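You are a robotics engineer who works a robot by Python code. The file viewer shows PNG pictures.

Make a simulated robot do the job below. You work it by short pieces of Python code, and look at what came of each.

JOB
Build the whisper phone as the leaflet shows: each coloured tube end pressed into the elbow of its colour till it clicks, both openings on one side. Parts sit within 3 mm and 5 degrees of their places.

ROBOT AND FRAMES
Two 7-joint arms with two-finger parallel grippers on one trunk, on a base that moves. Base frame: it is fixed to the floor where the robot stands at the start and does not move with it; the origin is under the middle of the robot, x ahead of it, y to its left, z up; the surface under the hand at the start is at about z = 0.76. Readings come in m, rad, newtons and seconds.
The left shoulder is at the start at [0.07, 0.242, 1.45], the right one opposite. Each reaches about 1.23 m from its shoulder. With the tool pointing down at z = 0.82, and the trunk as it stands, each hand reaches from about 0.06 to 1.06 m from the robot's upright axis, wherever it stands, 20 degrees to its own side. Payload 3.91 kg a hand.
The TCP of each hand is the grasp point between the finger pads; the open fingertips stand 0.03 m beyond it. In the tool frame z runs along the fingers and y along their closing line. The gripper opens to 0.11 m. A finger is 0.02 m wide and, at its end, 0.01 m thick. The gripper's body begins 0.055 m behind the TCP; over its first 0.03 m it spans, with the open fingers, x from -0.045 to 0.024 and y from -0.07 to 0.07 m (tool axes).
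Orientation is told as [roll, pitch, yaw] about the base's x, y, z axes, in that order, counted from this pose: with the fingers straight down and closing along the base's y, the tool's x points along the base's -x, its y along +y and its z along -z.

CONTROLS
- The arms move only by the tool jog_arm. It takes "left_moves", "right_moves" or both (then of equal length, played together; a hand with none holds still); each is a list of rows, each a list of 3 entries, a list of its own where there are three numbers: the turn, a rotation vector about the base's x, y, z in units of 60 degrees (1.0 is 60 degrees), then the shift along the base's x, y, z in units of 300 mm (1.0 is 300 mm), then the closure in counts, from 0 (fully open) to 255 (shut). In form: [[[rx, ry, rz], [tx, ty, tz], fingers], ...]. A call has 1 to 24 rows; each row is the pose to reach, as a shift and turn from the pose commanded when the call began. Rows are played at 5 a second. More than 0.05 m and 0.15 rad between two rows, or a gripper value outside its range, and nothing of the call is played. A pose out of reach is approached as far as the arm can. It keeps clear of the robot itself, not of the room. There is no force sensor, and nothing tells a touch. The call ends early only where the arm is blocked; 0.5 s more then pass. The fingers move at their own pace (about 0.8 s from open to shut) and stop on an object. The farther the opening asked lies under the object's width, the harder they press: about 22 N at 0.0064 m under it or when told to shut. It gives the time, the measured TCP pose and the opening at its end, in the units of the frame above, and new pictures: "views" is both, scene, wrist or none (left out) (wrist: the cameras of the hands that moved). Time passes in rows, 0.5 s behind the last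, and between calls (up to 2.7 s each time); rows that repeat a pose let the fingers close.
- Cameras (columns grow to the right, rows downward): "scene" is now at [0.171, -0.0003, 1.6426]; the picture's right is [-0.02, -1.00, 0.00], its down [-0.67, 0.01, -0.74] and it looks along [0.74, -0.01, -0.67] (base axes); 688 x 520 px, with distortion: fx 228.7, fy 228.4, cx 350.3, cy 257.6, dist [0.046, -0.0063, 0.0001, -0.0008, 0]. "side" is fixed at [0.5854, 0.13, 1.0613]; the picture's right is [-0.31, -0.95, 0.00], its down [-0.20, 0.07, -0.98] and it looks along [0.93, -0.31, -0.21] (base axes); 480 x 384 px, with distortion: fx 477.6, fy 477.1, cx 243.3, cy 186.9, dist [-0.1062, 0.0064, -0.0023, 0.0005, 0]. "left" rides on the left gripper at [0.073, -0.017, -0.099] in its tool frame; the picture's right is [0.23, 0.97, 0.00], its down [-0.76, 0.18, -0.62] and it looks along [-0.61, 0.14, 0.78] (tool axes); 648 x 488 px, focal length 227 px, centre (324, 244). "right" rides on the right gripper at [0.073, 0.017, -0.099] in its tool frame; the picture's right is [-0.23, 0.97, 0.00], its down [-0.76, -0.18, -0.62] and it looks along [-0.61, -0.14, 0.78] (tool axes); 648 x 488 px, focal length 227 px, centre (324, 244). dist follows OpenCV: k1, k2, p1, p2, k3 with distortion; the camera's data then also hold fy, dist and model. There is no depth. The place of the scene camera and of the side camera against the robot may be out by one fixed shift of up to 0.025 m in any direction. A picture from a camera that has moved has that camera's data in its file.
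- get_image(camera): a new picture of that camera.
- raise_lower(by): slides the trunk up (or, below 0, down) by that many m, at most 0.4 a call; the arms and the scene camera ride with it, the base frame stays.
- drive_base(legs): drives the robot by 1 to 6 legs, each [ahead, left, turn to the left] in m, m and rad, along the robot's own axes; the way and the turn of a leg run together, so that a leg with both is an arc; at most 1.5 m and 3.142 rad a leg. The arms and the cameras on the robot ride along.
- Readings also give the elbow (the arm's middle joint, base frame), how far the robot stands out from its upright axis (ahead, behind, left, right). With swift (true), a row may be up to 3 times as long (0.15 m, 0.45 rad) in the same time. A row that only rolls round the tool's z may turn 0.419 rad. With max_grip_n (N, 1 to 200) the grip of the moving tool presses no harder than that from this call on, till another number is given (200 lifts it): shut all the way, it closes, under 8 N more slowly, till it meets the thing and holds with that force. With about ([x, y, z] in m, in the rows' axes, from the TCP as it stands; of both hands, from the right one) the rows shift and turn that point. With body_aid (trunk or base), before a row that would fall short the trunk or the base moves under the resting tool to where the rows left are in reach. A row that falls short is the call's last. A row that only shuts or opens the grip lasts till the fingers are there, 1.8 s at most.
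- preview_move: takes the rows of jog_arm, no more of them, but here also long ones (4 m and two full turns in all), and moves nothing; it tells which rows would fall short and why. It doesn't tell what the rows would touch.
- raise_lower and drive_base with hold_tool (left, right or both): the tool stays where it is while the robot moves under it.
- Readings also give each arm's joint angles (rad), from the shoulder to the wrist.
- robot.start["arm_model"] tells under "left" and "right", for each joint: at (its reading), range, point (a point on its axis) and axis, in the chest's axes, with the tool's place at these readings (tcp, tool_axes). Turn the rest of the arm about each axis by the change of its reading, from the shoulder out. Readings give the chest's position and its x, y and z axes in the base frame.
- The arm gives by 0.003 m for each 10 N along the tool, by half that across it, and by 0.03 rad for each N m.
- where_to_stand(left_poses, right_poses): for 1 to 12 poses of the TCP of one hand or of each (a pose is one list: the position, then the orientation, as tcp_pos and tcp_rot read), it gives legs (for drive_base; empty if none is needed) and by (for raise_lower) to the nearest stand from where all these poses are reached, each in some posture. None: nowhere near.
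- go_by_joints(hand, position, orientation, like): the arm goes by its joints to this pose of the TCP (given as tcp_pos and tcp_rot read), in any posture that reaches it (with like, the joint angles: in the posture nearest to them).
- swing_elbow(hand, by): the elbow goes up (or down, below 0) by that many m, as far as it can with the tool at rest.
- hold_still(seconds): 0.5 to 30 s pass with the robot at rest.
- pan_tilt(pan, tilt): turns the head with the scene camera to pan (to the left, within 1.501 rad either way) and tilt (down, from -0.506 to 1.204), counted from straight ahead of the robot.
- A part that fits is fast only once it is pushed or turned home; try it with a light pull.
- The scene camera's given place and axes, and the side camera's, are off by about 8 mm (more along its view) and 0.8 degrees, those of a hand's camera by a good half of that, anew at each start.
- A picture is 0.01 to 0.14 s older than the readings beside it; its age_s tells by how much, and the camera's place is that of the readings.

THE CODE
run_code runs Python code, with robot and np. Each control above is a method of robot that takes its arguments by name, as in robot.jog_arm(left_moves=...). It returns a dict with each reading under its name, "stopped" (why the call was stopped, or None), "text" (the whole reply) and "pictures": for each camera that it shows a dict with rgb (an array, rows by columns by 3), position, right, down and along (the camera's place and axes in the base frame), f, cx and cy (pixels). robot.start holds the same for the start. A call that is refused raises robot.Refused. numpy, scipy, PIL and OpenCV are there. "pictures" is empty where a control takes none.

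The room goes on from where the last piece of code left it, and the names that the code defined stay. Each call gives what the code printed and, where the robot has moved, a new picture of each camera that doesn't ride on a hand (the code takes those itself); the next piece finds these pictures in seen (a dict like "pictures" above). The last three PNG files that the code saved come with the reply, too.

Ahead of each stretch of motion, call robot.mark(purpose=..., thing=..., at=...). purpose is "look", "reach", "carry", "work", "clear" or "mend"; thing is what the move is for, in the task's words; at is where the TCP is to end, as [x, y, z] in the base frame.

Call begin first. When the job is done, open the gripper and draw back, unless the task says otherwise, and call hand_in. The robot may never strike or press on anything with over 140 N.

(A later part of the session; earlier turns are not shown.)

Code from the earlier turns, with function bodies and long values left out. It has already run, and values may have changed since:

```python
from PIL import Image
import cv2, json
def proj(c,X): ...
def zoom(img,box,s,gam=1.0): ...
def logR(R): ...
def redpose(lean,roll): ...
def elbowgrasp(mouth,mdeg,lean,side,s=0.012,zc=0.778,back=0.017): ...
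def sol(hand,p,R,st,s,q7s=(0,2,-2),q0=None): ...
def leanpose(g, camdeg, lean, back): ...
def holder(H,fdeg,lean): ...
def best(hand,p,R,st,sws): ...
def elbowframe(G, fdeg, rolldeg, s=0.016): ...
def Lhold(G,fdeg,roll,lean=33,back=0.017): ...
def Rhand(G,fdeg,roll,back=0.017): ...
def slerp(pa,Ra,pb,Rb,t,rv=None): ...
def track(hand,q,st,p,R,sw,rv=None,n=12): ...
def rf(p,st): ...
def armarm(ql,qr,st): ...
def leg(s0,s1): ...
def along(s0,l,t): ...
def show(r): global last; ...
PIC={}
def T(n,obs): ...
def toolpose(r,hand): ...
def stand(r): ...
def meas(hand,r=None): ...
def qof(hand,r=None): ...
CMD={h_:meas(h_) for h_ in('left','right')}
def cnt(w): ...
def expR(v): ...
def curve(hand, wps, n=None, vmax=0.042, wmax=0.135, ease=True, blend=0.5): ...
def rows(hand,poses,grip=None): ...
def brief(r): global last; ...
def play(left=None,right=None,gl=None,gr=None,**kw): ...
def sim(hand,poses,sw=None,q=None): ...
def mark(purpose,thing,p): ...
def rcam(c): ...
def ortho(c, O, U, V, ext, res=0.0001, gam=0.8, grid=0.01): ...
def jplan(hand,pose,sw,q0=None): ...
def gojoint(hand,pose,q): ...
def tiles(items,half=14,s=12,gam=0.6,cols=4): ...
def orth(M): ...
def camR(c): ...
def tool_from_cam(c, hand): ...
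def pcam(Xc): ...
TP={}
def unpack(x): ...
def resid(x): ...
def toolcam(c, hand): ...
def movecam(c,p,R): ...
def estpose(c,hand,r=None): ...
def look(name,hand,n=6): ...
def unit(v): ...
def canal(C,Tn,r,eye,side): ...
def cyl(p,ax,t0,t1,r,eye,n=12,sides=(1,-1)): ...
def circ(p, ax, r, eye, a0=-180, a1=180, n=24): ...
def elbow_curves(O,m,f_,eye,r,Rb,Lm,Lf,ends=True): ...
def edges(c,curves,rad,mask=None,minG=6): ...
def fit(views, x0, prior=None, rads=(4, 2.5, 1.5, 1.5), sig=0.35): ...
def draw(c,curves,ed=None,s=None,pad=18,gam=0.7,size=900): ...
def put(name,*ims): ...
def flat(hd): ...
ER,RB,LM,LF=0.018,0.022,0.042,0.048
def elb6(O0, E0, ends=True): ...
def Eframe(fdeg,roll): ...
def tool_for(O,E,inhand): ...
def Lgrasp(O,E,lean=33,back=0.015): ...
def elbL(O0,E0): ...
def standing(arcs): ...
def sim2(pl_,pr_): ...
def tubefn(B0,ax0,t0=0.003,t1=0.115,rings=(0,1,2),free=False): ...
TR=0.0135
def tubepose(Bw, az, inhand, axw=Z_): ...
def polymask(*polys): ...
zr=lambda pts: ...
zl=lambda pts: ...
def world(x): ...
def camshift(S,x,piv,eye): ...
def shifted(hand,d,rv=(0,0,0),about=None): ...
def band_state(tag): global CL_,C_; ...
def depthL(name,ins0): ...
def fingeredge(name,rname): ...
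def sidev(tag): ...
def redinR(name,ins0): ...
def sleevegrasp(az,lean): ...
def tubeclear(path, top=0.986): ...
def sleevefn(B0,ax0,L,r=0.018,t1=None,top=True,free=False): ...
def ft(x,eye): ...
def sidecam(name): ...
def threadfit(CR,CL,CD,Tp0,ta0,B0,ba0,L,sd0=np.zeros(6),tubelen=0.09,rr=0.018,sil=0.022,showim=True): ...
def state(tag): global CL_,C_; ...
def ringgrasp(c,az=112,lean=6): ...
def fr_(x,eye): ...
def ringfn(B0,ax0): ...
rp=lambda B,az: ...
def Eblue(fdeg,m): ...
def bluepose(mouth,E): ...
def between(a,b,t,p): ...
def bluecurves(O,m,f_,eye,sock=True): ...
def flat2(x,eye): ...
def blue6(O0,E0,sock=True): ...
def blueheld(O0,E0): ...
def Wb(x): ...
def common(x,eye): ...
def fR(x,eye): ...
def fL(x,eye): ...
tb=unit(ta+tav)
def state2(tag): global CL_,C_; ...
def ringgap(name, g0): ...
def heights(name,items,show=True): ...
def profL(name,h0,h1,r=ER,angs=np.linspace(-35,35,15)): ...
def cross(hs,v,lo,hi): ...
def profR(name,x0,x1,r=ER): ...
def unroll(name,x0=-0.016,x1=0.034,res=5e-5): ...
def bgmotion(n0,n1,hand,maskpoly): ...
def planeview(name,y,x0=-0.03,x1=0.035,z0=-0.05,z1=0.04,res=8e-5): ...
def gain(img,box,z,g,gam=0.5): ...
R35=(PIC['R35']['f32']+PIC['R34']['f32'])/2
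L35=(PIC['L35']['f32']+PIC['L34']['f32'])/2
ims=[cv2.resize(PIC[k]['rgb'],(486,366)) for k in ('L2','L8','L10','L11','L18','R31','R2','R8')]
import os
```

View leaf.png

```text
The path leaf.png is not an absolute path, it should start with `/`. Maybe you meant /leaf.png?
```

```python
Vl=unit(np.array([0,-0.149,0.257]));Ul=np.array([-1.,0,0])
acc=[]
for k in ('L11','L18','L19','L28','L20'):
    c=movecam(toolcam(PIC[k],'left'),*TP[k])
    acc.append(ortho(c,np.array([1.275,-0.073,0.767])+0.07*Vl,Ul,Vl,0.11,res=1.25e-4,gam=0.8,grid=0)[450:1350])
put('a.png',acc[0]);put('b.png',acc[1])
c=movecam(toolcam(PIC['L11'],'left'),*TP['L11'])
put('c.png',ortho(c,np.array([1.39,-0.073,0.767])+0.15*Vl,Ul,Vl,0.23,res=3e-4,gam=0.8,grid=0))
```

```text
at 91 s; pictures: a.png, b.png, c.png
```

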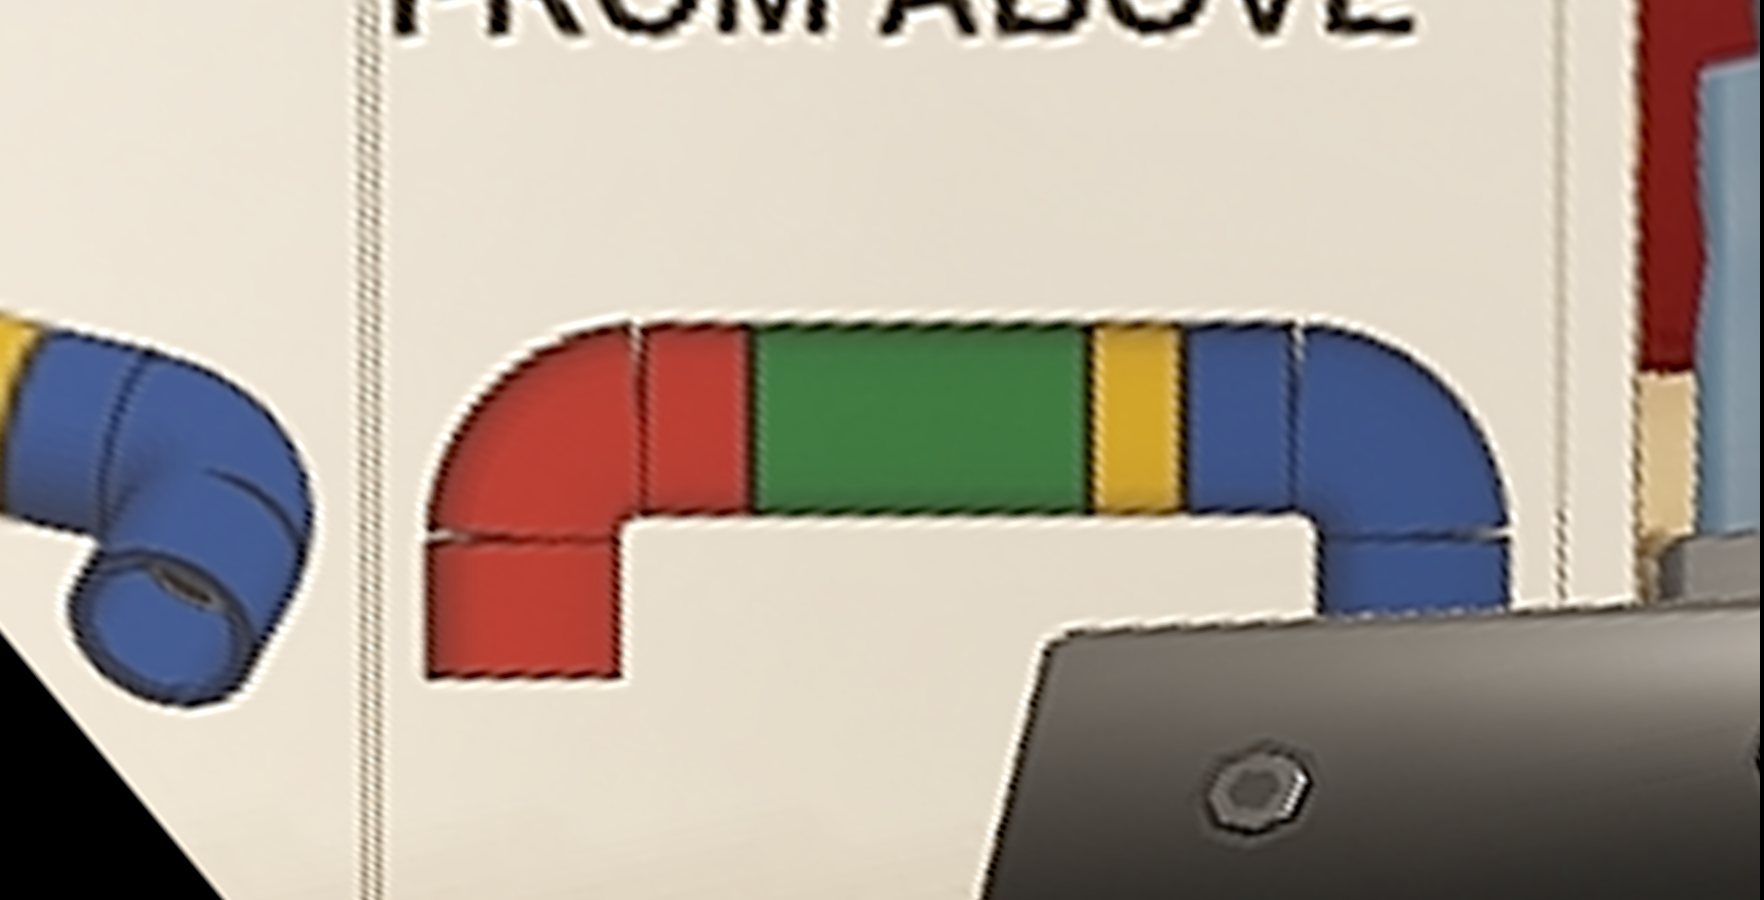

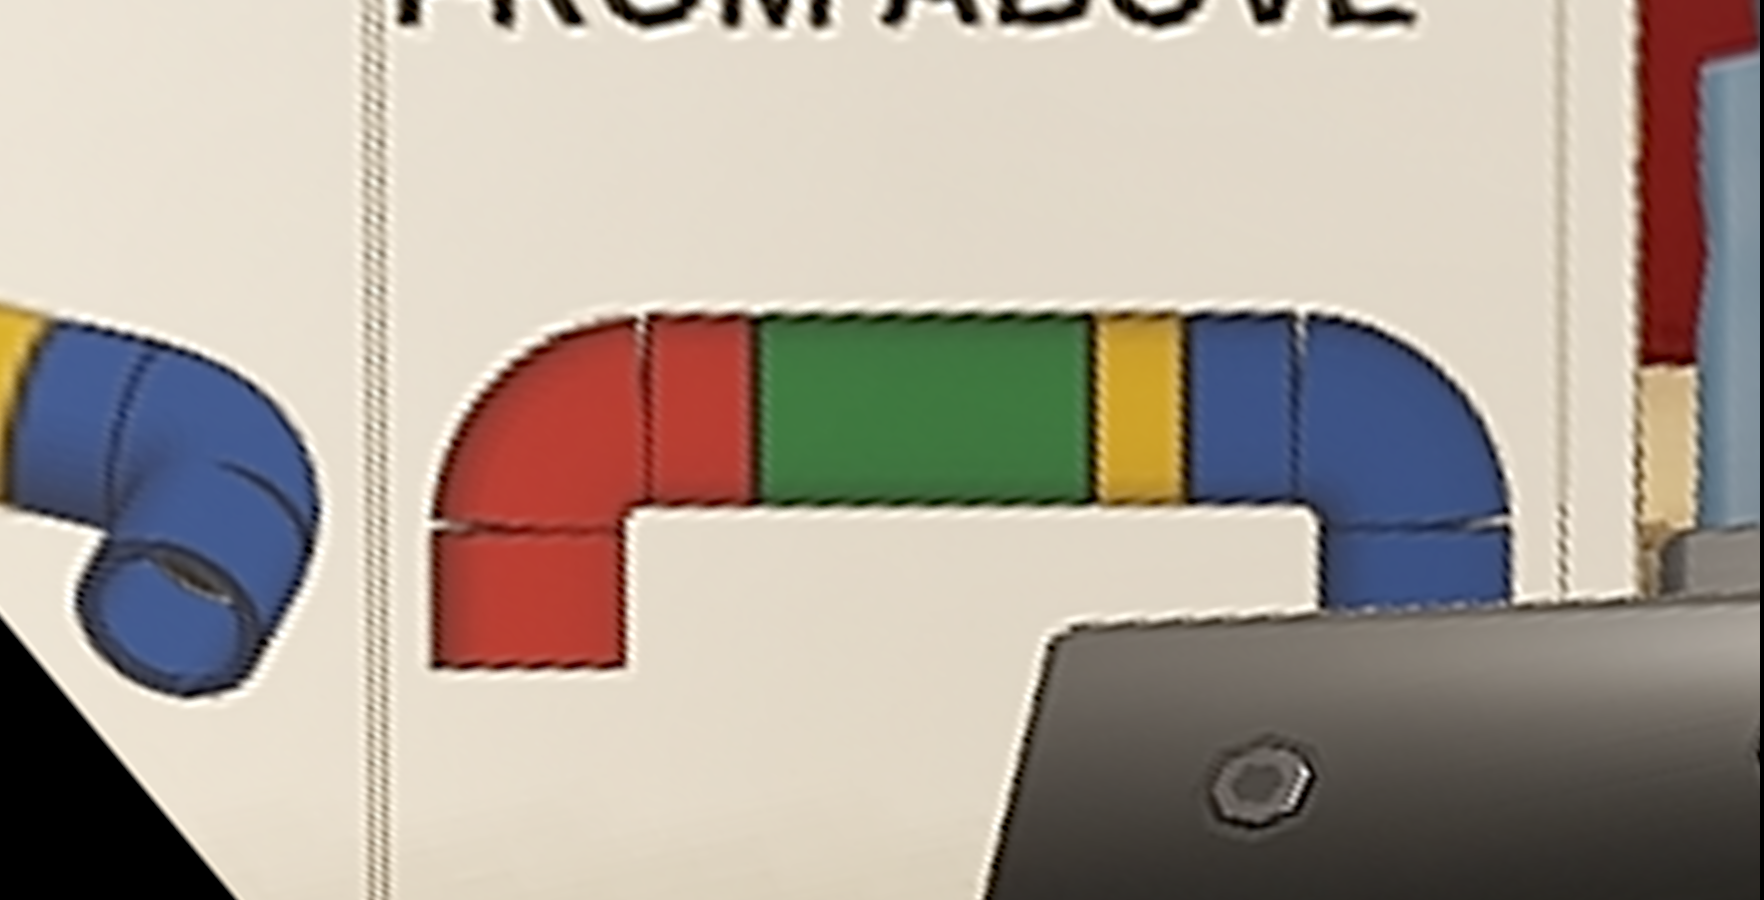

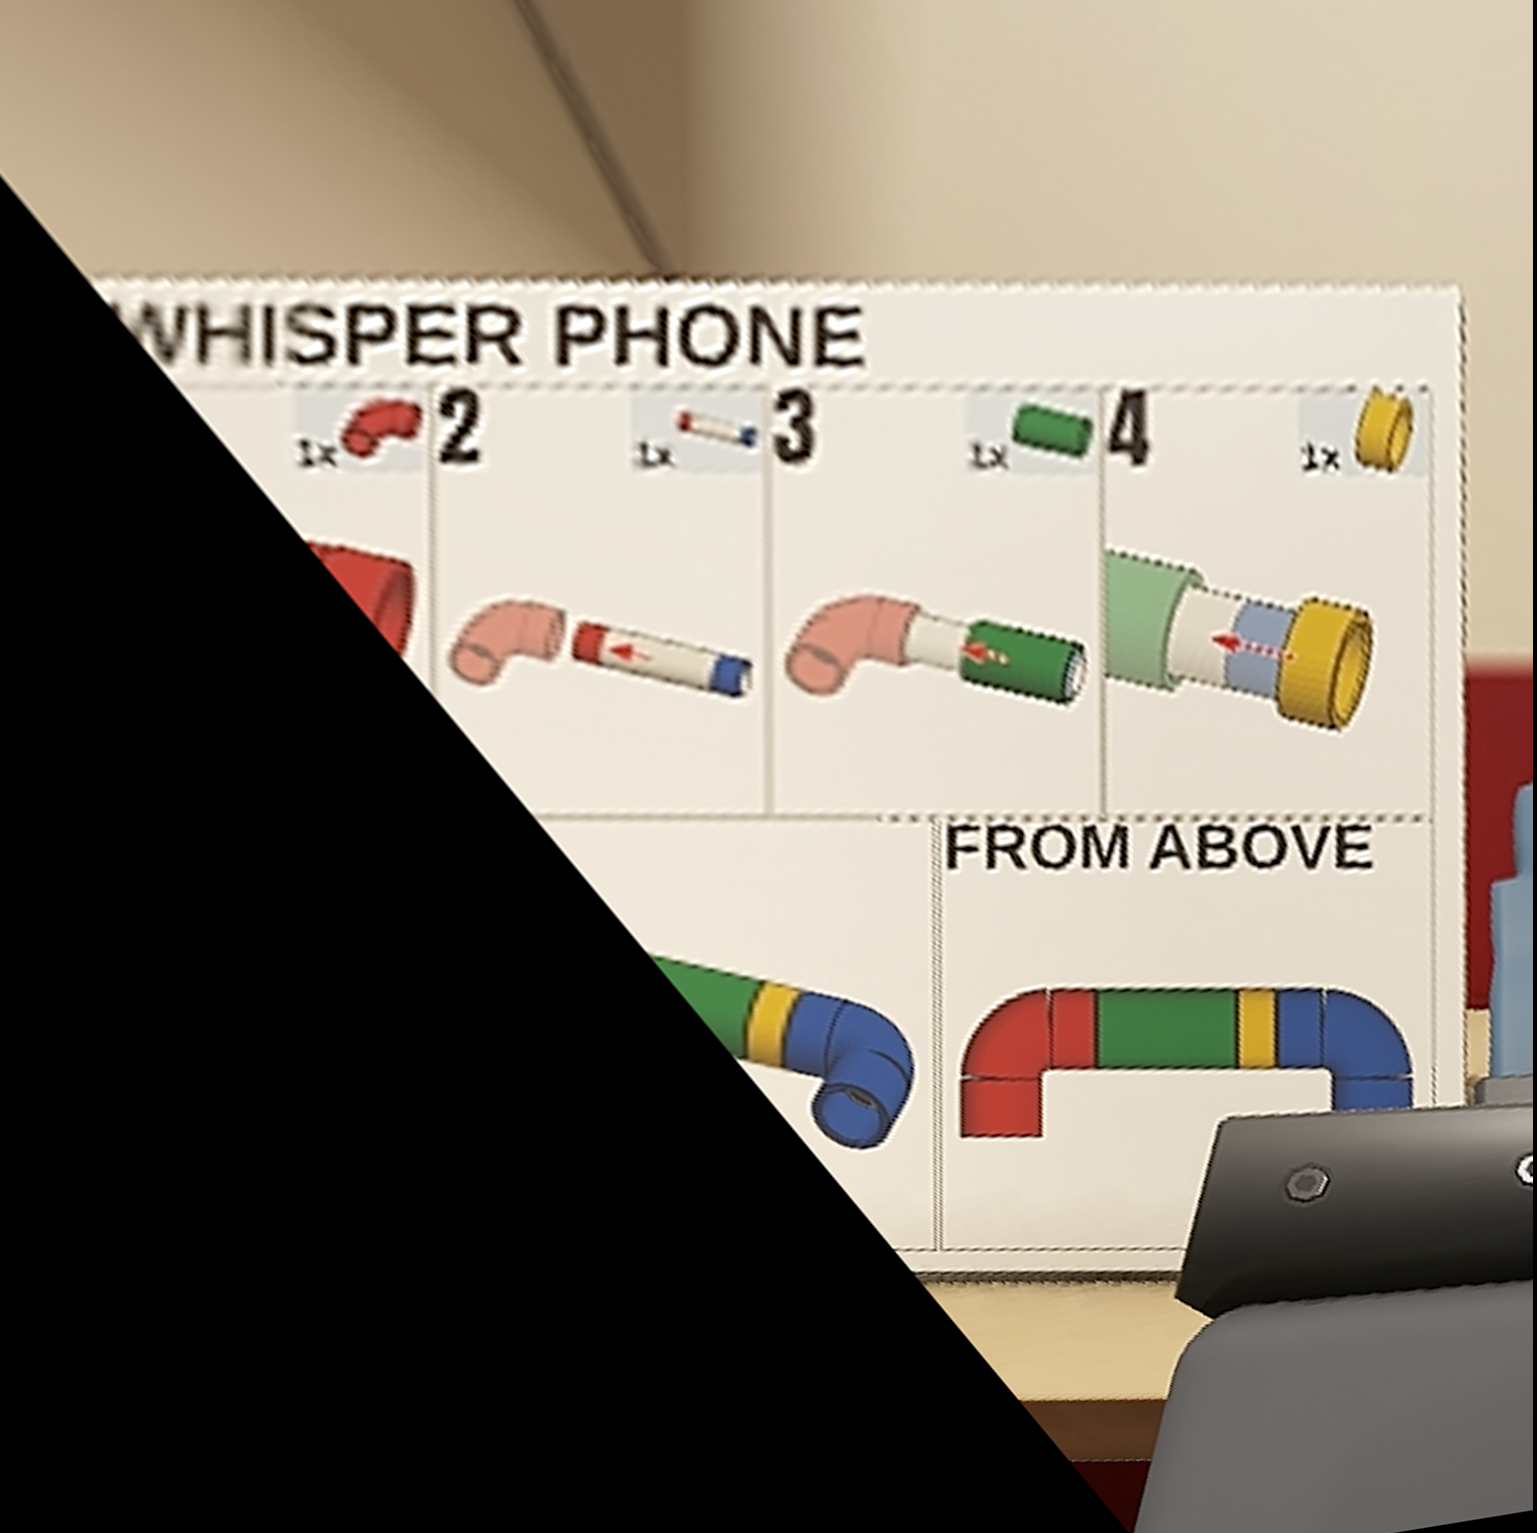

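```python
p0,R0_=CMD['right']
mark('mend','grip the blue elbow clear of the ring',p0+0.001*tb)
r=play(right=[(p0,R0_),(p0+0.001*tb,R0_)],gr=cnt(0.045))
state2('38')
put('a.png',zoom(PIC['L36']['f32'],(320,0,480,110),6,0.5),zoom(PIC['L38']['f32'],(320,0,480,110),6,0.5))
put('b.png',np.vstack([unroll('R36'),unroll('R37'),unroll('R38')]))
```

```text
t 92.2 stopped: None stand [ 0.783  0.313 -0.598  1.45 ]
  left [ 1.112  -0.0435  0.8597] err [-0.6 -0.3 -0.5] [ 0.23 -0.07  0.05] w 0.0353 q [ 0.129  0.394 -1.194  1.576 -2.532 -0.93  -0.393] sw 34 clr 0.025 table
  right [ 1.0964 -0.0618  0.9785] err [-0.9 -0.9 -1.3] [ 0.08 -0.23 -0.14] w 0.045 q [-0.391  0.677 -0.426  2.199 -0.607  0.119  0.976] sw 49 clr 0.111 table
["right joints allow a turn about the tool's z of: [3.84, -4.712]"]
at 92 s; pictures: scene, side, o.png, a.png, b.png
```

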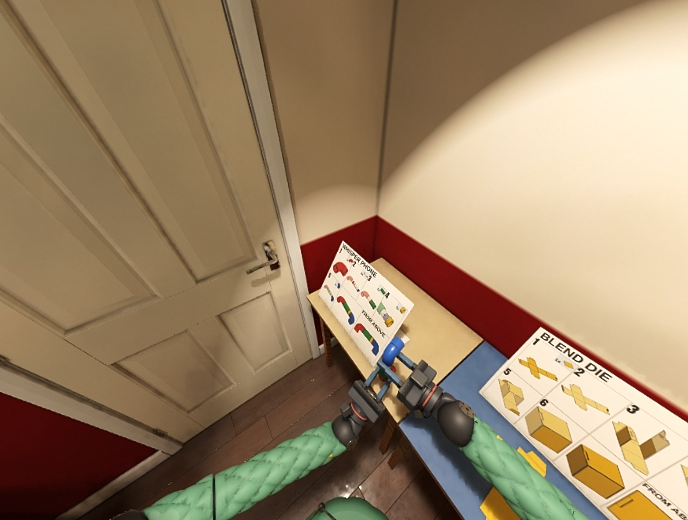

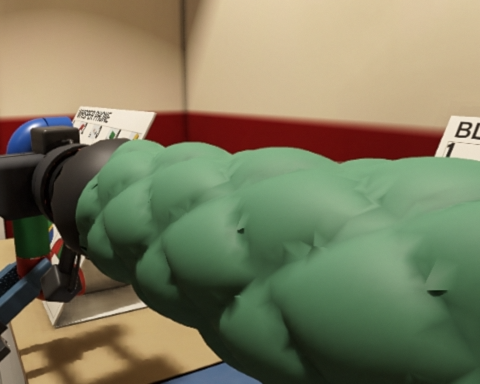

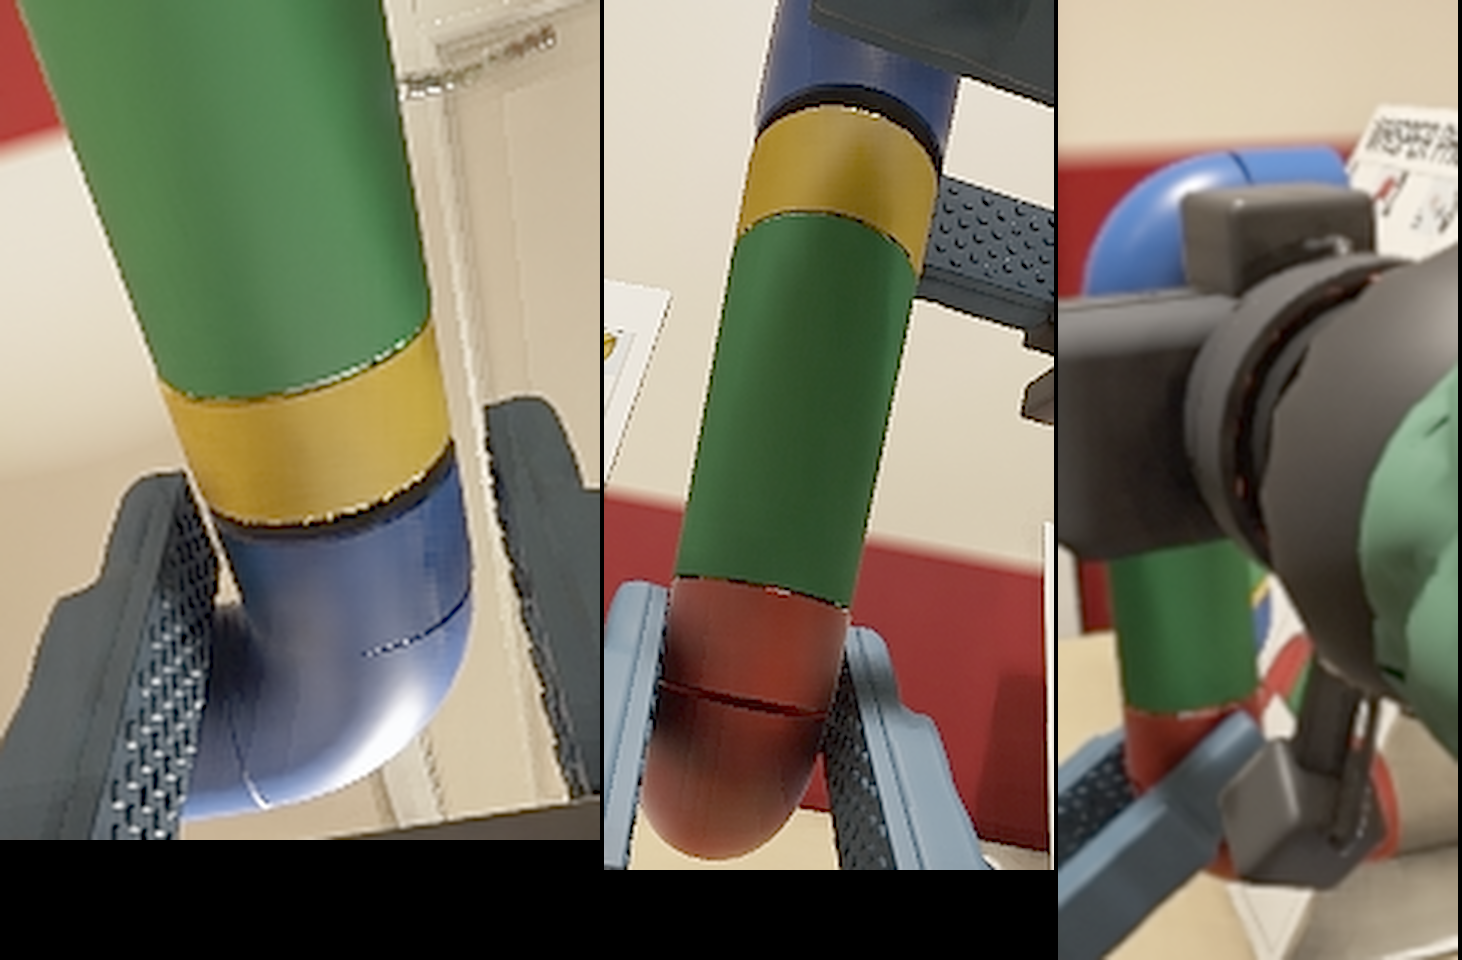

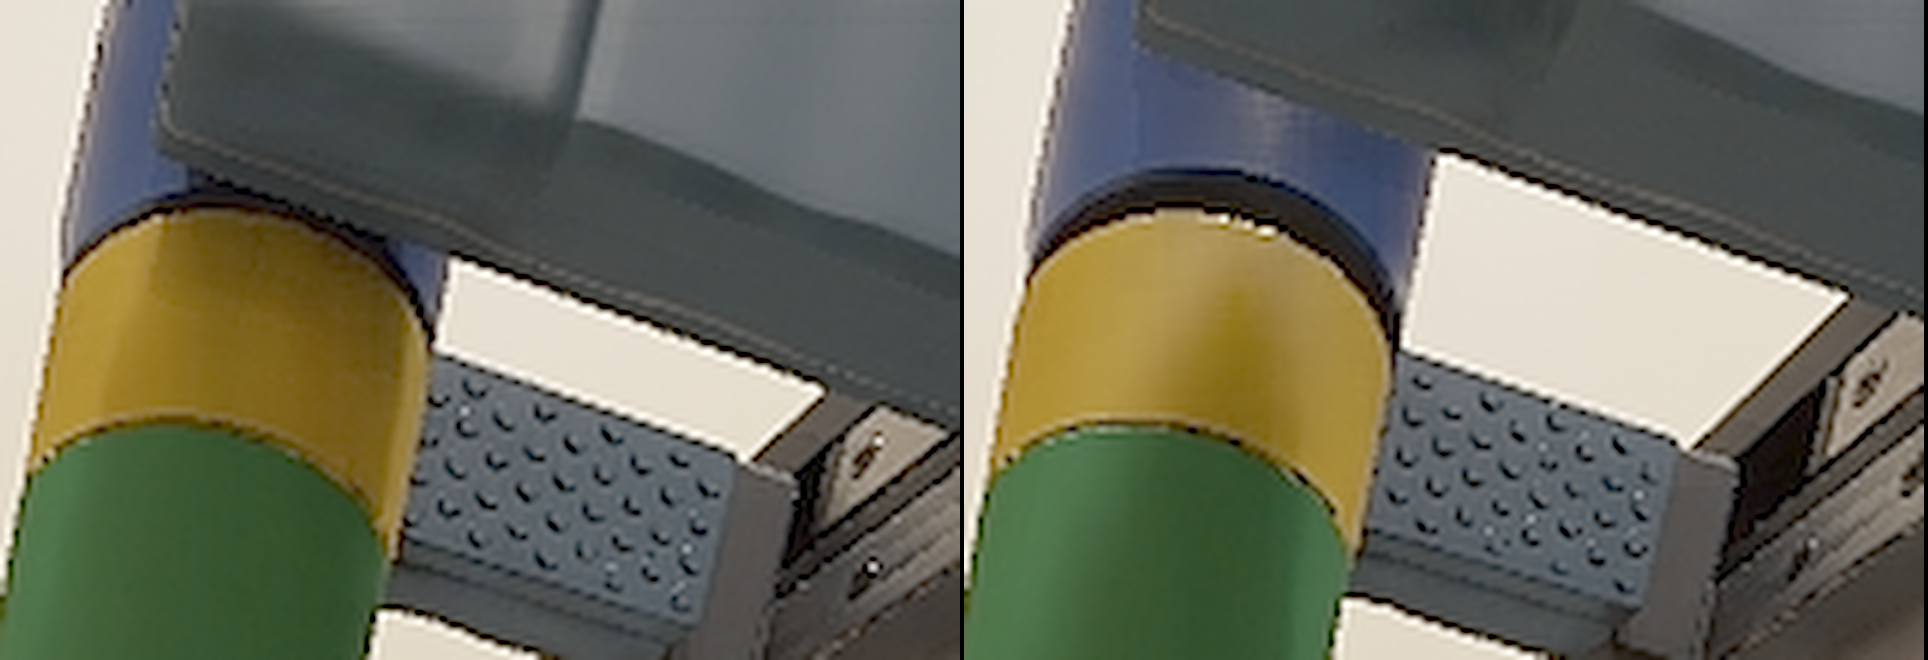

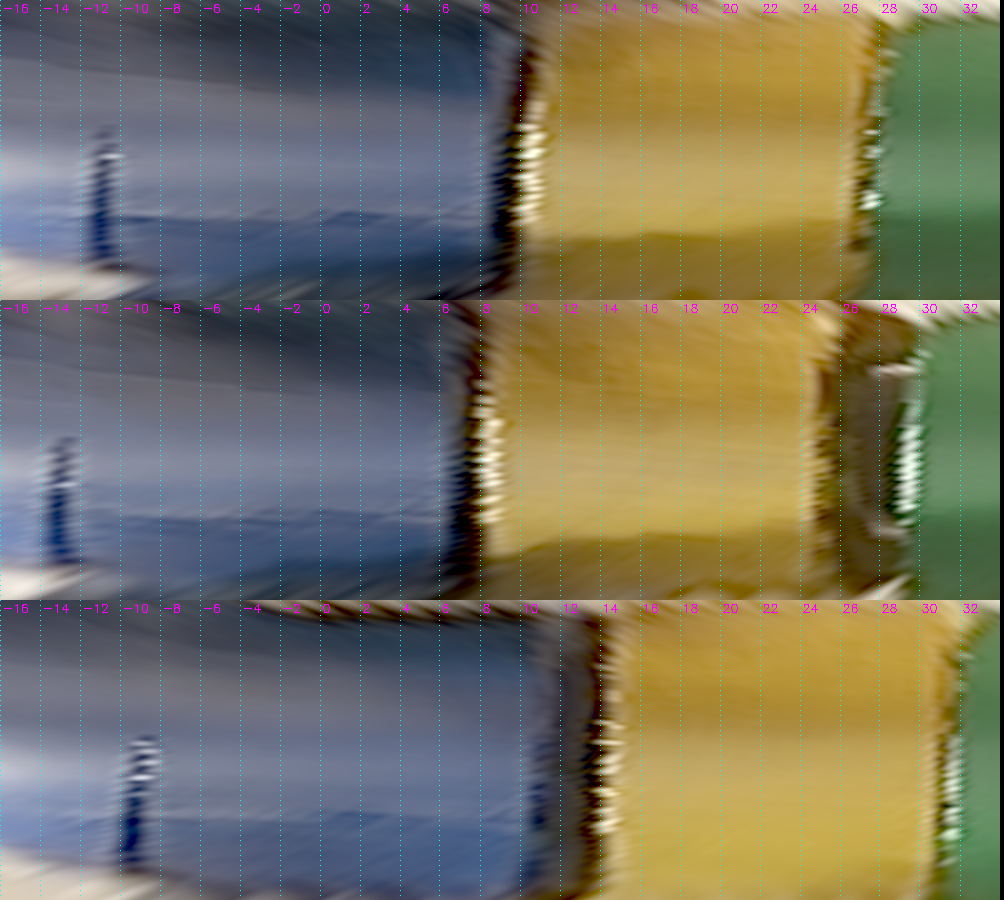

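```python
def stackfit(name,xr0,withtube=None):
    T_=toolcam(PIC[name],'right')
    def fn(x,eye):
        ax=unit(np.array([1.,x[3],x[4]]));c=np.array([x[0],x[1],0.0177+x[2]])
        S=circ(c,ax,ER,eye,-60,60,16)+cyl(c,ax,0.003,0.05,ER,eye,20)
        if withtube is not None: S+=cyl(c,ax,-0.018,-0.008,TR,eye,8)
        return S
    x,ED=fit([(T_,fn,None)],[xr0,0,0,0,0],prior=[.004,.003,.003,.02,.01],rads=(4,2.5,1.5))
    return x,T_
def unroll2(T_,c,ax,r,x0=-0.045,x1=0.025,res=5e-5,a=60,gam=0.5,n=160):
    xs=np.arange(x0,x1,res);arc=circ(c,ax,r,T_['position'],-a,a,n)[0]
    X=arc[:,None,:]+xs[None,:,None]*ax;uv=proj(T_,X.reshape(-1,3)).reshape(n,-1,2).astype(np.float32)
    im=(255*np.clip(cv2.remap(T_['f32'],uv[...,0],uv[...,1],cv2.INTER_CUBIC)/255,0,1)**gam).astype(np.uint8).copy()
    for mm in range(int(np.ceil(x0*500))*2,int(x1*1e3),2):
        i=int((mm*1e-3-x0)/res);im[::5,i]=(0,255,255);cv2.putText(im,str(mm),(i+2,12),0,0.4,(255,0,255),1)
    return im
ims=[];SF={}
for nm,xr in (('R31',0.0545),('R32',0.040),('R38',0.0307),('R33',0.028),('R36',0.027)):
    x,T_=stackfit(nm,xr,withtube=None);SF[nm]=x
    ax=unit(np.array([1.,x[3],x[4]]));c=np.array([x[0],x[1],0.0177+x[2]])
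    ims.append(unroll2(T_,c,ax,ER,-0.062,0.008))
    if nm=='R31': ims.append(unroll2(T_,c,ax,TR,-0.062,0.008))
put('a.png',np.vstack(ims))
put('b.png',zoom(PIC['R31']['f32'],(250,100,390,300),5,0.5),zoom(PIC['R32']['f32'],(250,100,390,300),5,0.5))
```

```text
fit n 45 rms px 0.16 x(mm) [56.08 -1.18  0.96  6.19  2.44] sd [0.11 0.07 0.25 2.99 7.93]
fit n 58 rms px 0.19 x(mm) [40.88  0.63 -0.91  2.56 -4.23] sd [0.08 0.06 0.24 1.98 6.65]
fit n 61 rms px 0.26 x(mm) [ 31.75   0.67  -1.28   4.53 -16.27] sd [0.1  0.06 0.24 1.97 6.85]
fit n 59 rms px 0.26 x(mm) [ 28.5    0.1   -0.8    3.14 -14.06] sd [0.11 0.07 0.25 2.04 7.06]
fit n 61 rms px 0.21 x(mm) [ 27.68   0.73  -1.18   9.25 -17.18] sd [0.1  0.07 0.24 2.03 6.68]
at 92 s; pictures: a.png, b.png
```

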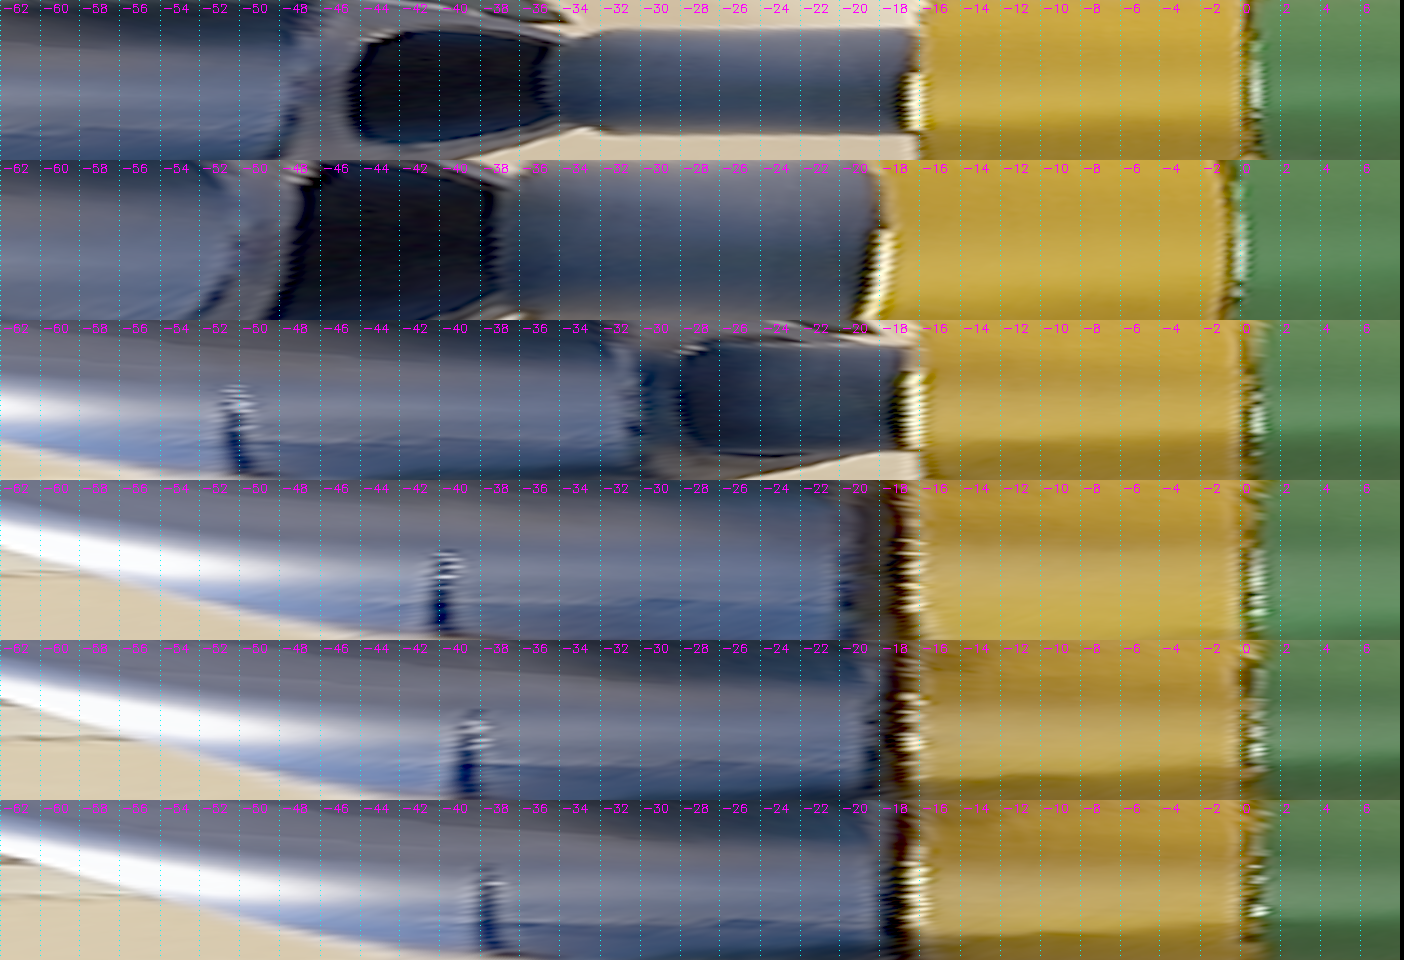

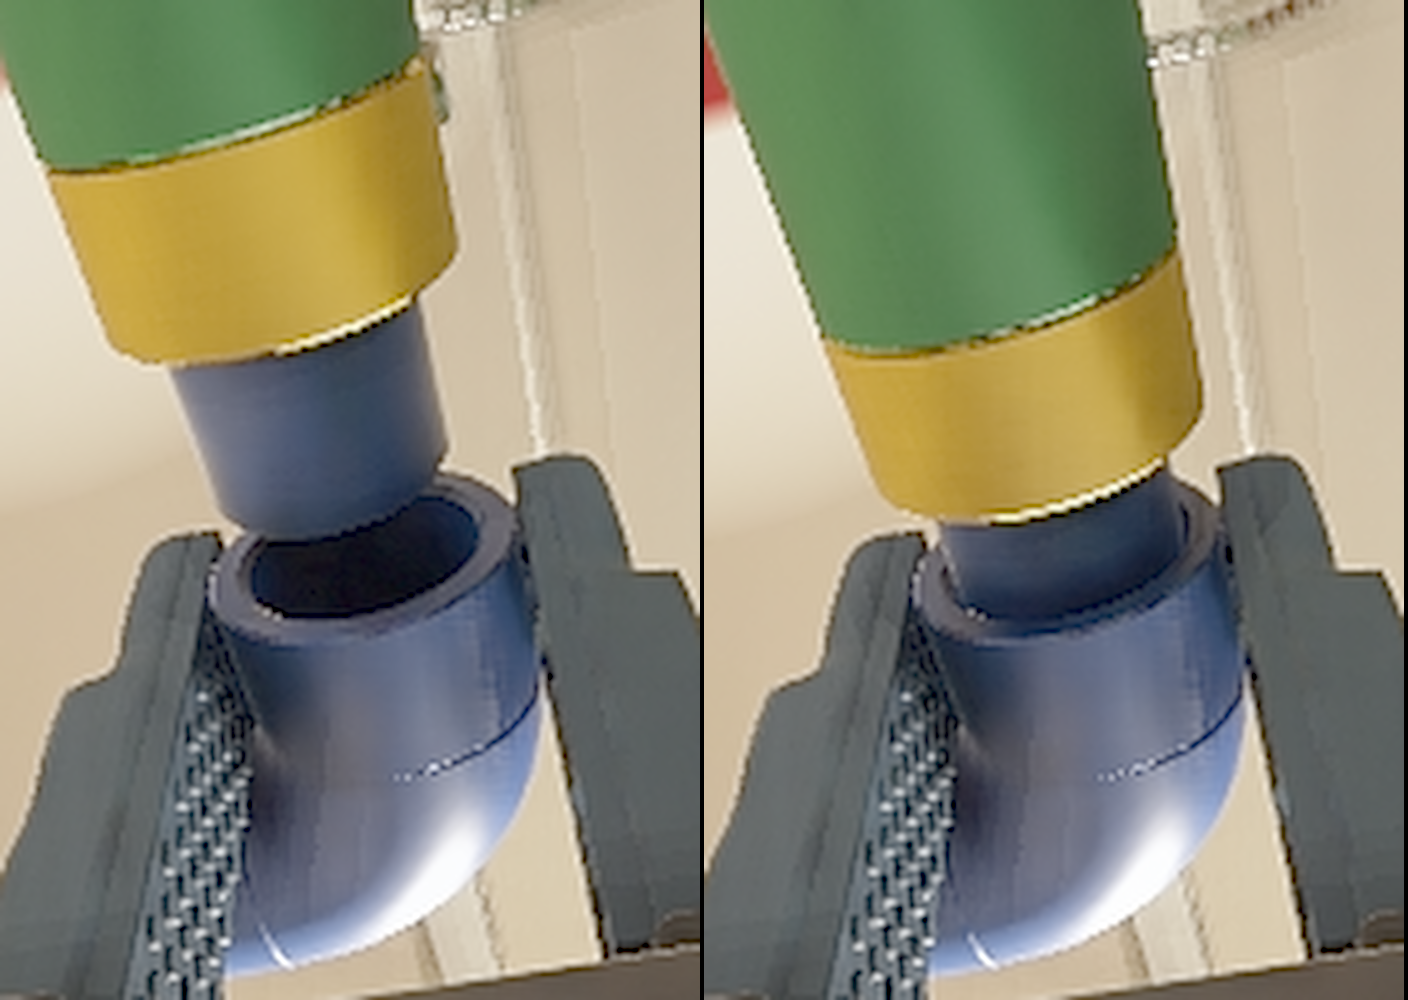

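```python
def elbfit(name,xs0):
    T_=toolcam(PIC[name],'right')
    def fn(x,eye):
        ax=unit(np.array([1.,x[2],0]));c=np.array([x[0],x[1],0.0169])
        return cyl(c,ax,0.004,0.017,ER,eye,10)+circ(c,ax,ER,eye,20,65,6)
    return fit([(T_,fn,None)],[xs0,0,0],prior=[.002,.002,.03],rads=(3,2,1.5))[0]
xe=elbfit('R38',-0.0094)
p0,R0_=CMD['right']
dy=float(np.clip(xe[1]+0.010*xe[2],-0.0008,0.0008));print('dy',dy)
pg=p0+0.0020*tb+dy*R0_[:,1]
mark('mend','grip the blue elbow clear of the ring',pg)
r=play(right=[(pg,R0_)]*3,gr=[cnt(0.045),cnt(0.040),255])
state2('39')
put('a.png',zoom(PIC['L33']['f32'],(320,0,480,110),6,0.5),zoom(PIC['L39']['f32'],(320,0,480,110),6,0.5))
put('b.png',np.vstack([unroll('R33'),unroll('R38'),unroll('R39')]))
```

```text
fit n 29 rms px 0.12 x(mm) [-9.08  0.19 10.16] sd [ 0.15  0.12 10.55]
dy 0.00029621774690404153
t 93.3 stopped: None stand [ 0.783  0.313 -0.598  1.45 ]
  left [ 1.1121 -0.0455  0.8604] err [-0.6 -2.3  0.2] [ 0.06 -0.1  -0.06] w 0.0353 q [ 0.131  0.393 -1.194  1.576 -2.531 -0.93  -0.393] sw 34 clr 0.024 table
  right [ 1.0987 -0.0596  0.9828] err [1.4 1.  1. ] [0.21 0.08 0.04] w 0.0351 q [-0.386  0.689 -0.435  2.206 -0.604  0.103  0.981] sw 50 clr 0.113 table
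["right joints allow a turn about the tool's z of: [3.84, -4.712]"]
at 93 s; pictures: scene, side, o.png, a.png, b.png
```

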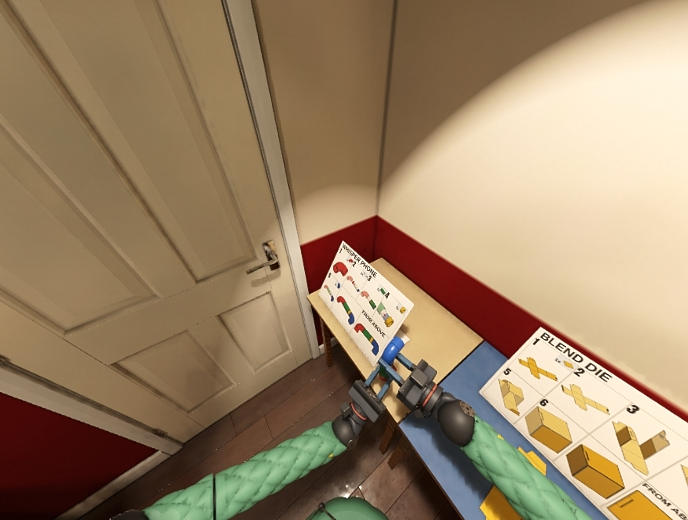

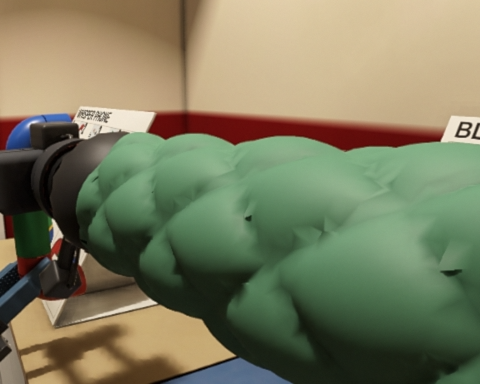

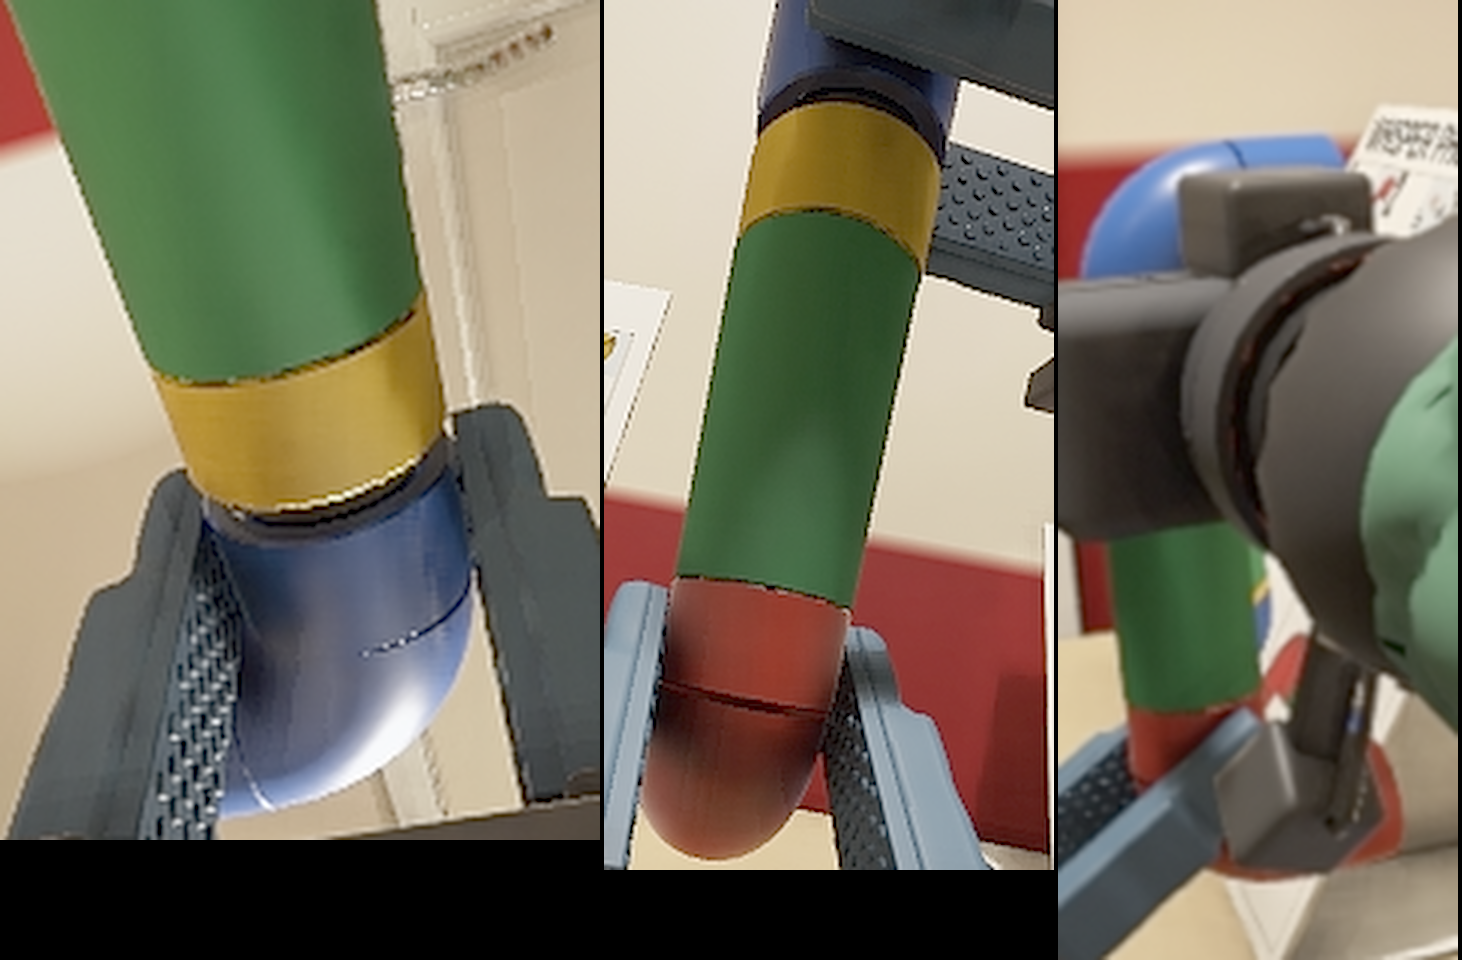

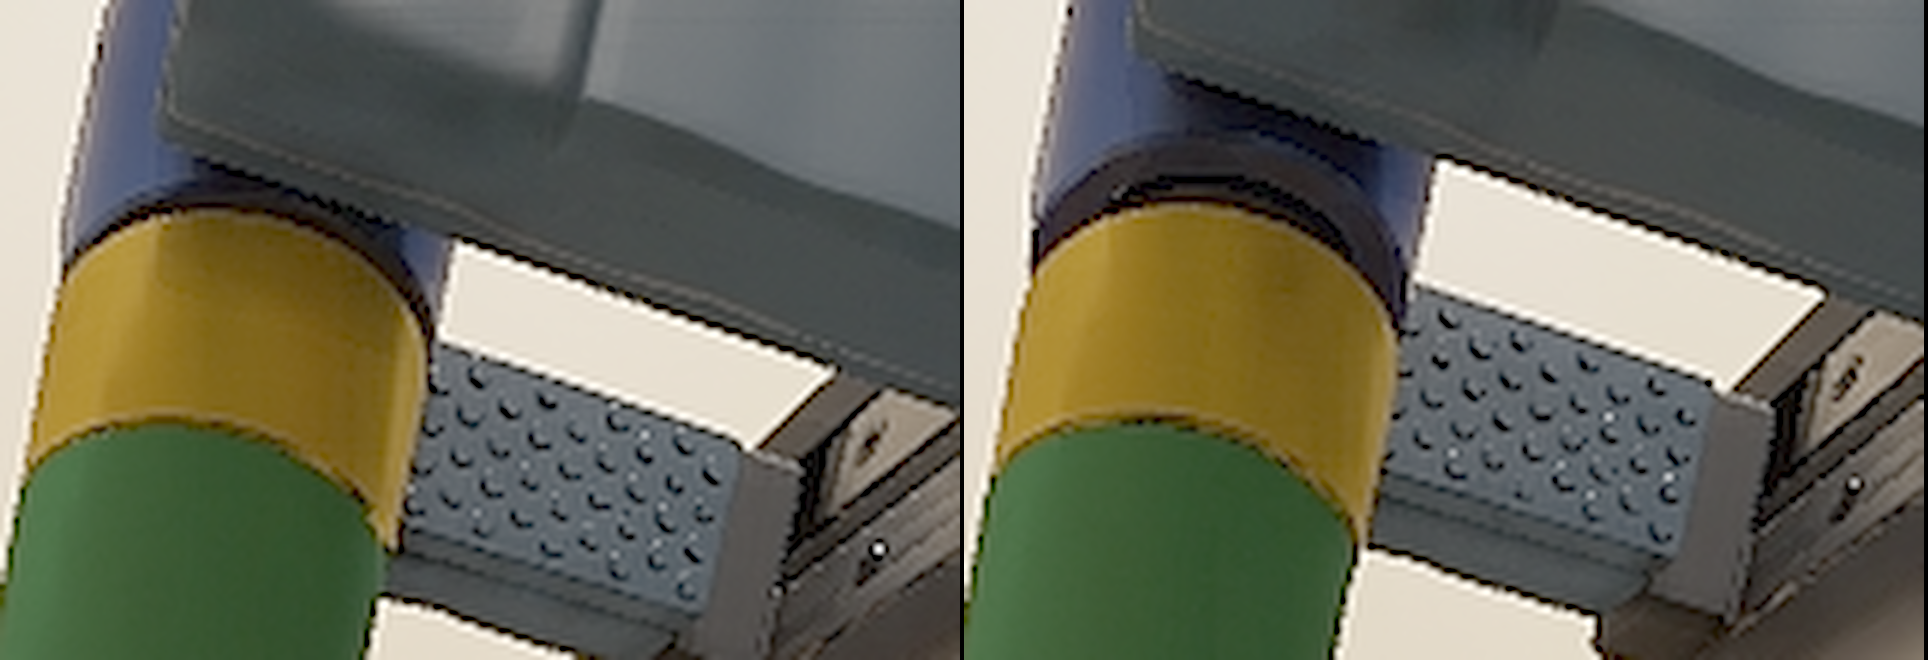

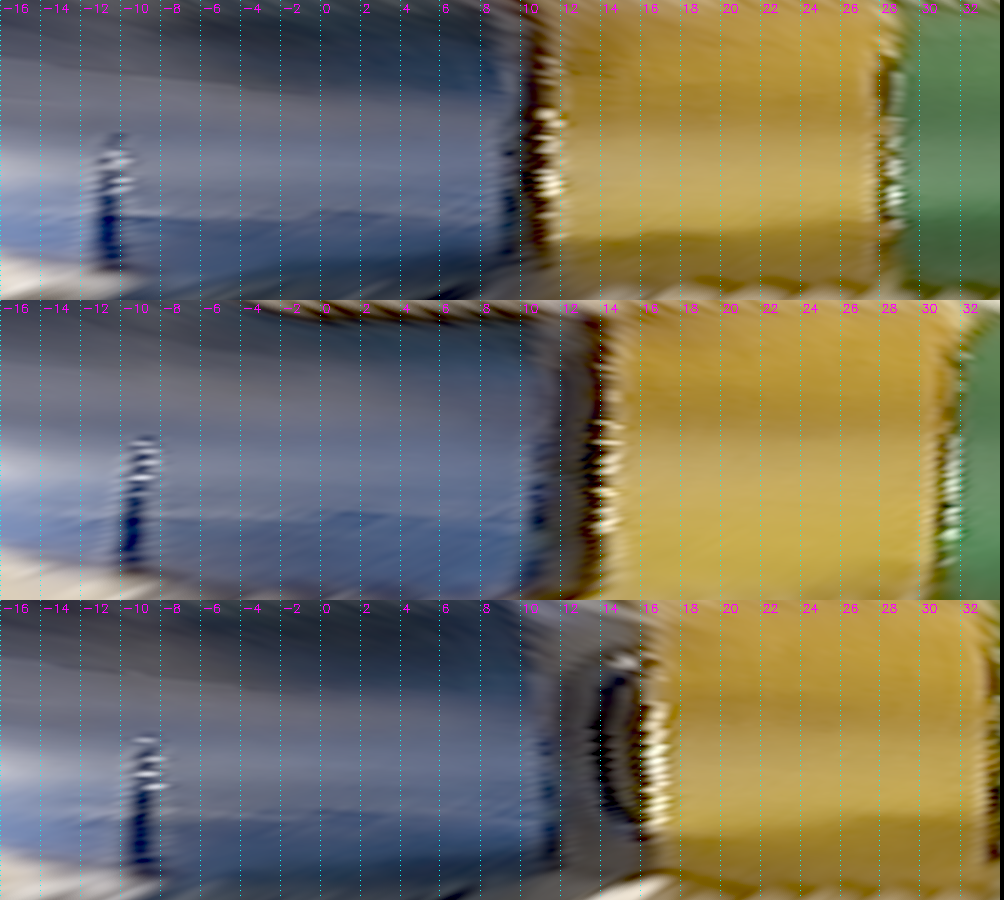

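```python
p0,R0_=CMD['right'];PRE3=(p0.copy(),R0_.copy())
ds=[0.0025,0.0055,0.008,0.0098]
path=[(p0-d*tb+np.array([0,0.0006,0])*max(0,(d-0.0046)/0.0115),R0_) for d in ds]
mark('work','press the blue elbow onto the tube',p0-0.016*tb)
r=play(right=path)
state2('40')
put('a.png',zoom(PIC['L33']['f32'],(320,0,480,110),6,0.5),zoom(PIC['L40']['f32'],(320,0,480,110),6,0.5))
put('b.png',np.vstack([unroll('R33'),unroll('R36'),unroll('R40')]))
```

```text
t 94.4 stopped: None stand [ 0.783  0.313 -0.598  1.45 ]
  left [ 1.1128 -0.0432  0.8582] err [ 0.1 -0.  -2. ] [0.21 0.02 0.08] w 0.0353 q [ 0.129  0.394 -1.194  1.571 -2.532 -0.932 -0.391] sw 34 clr 0.023 table
  right [ 1.0978 -0.0588  0.9744] err [0.5 1.5 2.4] [ 0.27 -0.16  0.05] w 0.0351 q [-0.391  0.672 -0.429  2.192 -0.606  0.122  0.97 ] sw 49 clr 0.107 table
["right joints allow a turn about the tool's z of: [3.84, -4.538]"]
at 94 s; pictures: scene, side, o.png, a.png, b.png
```

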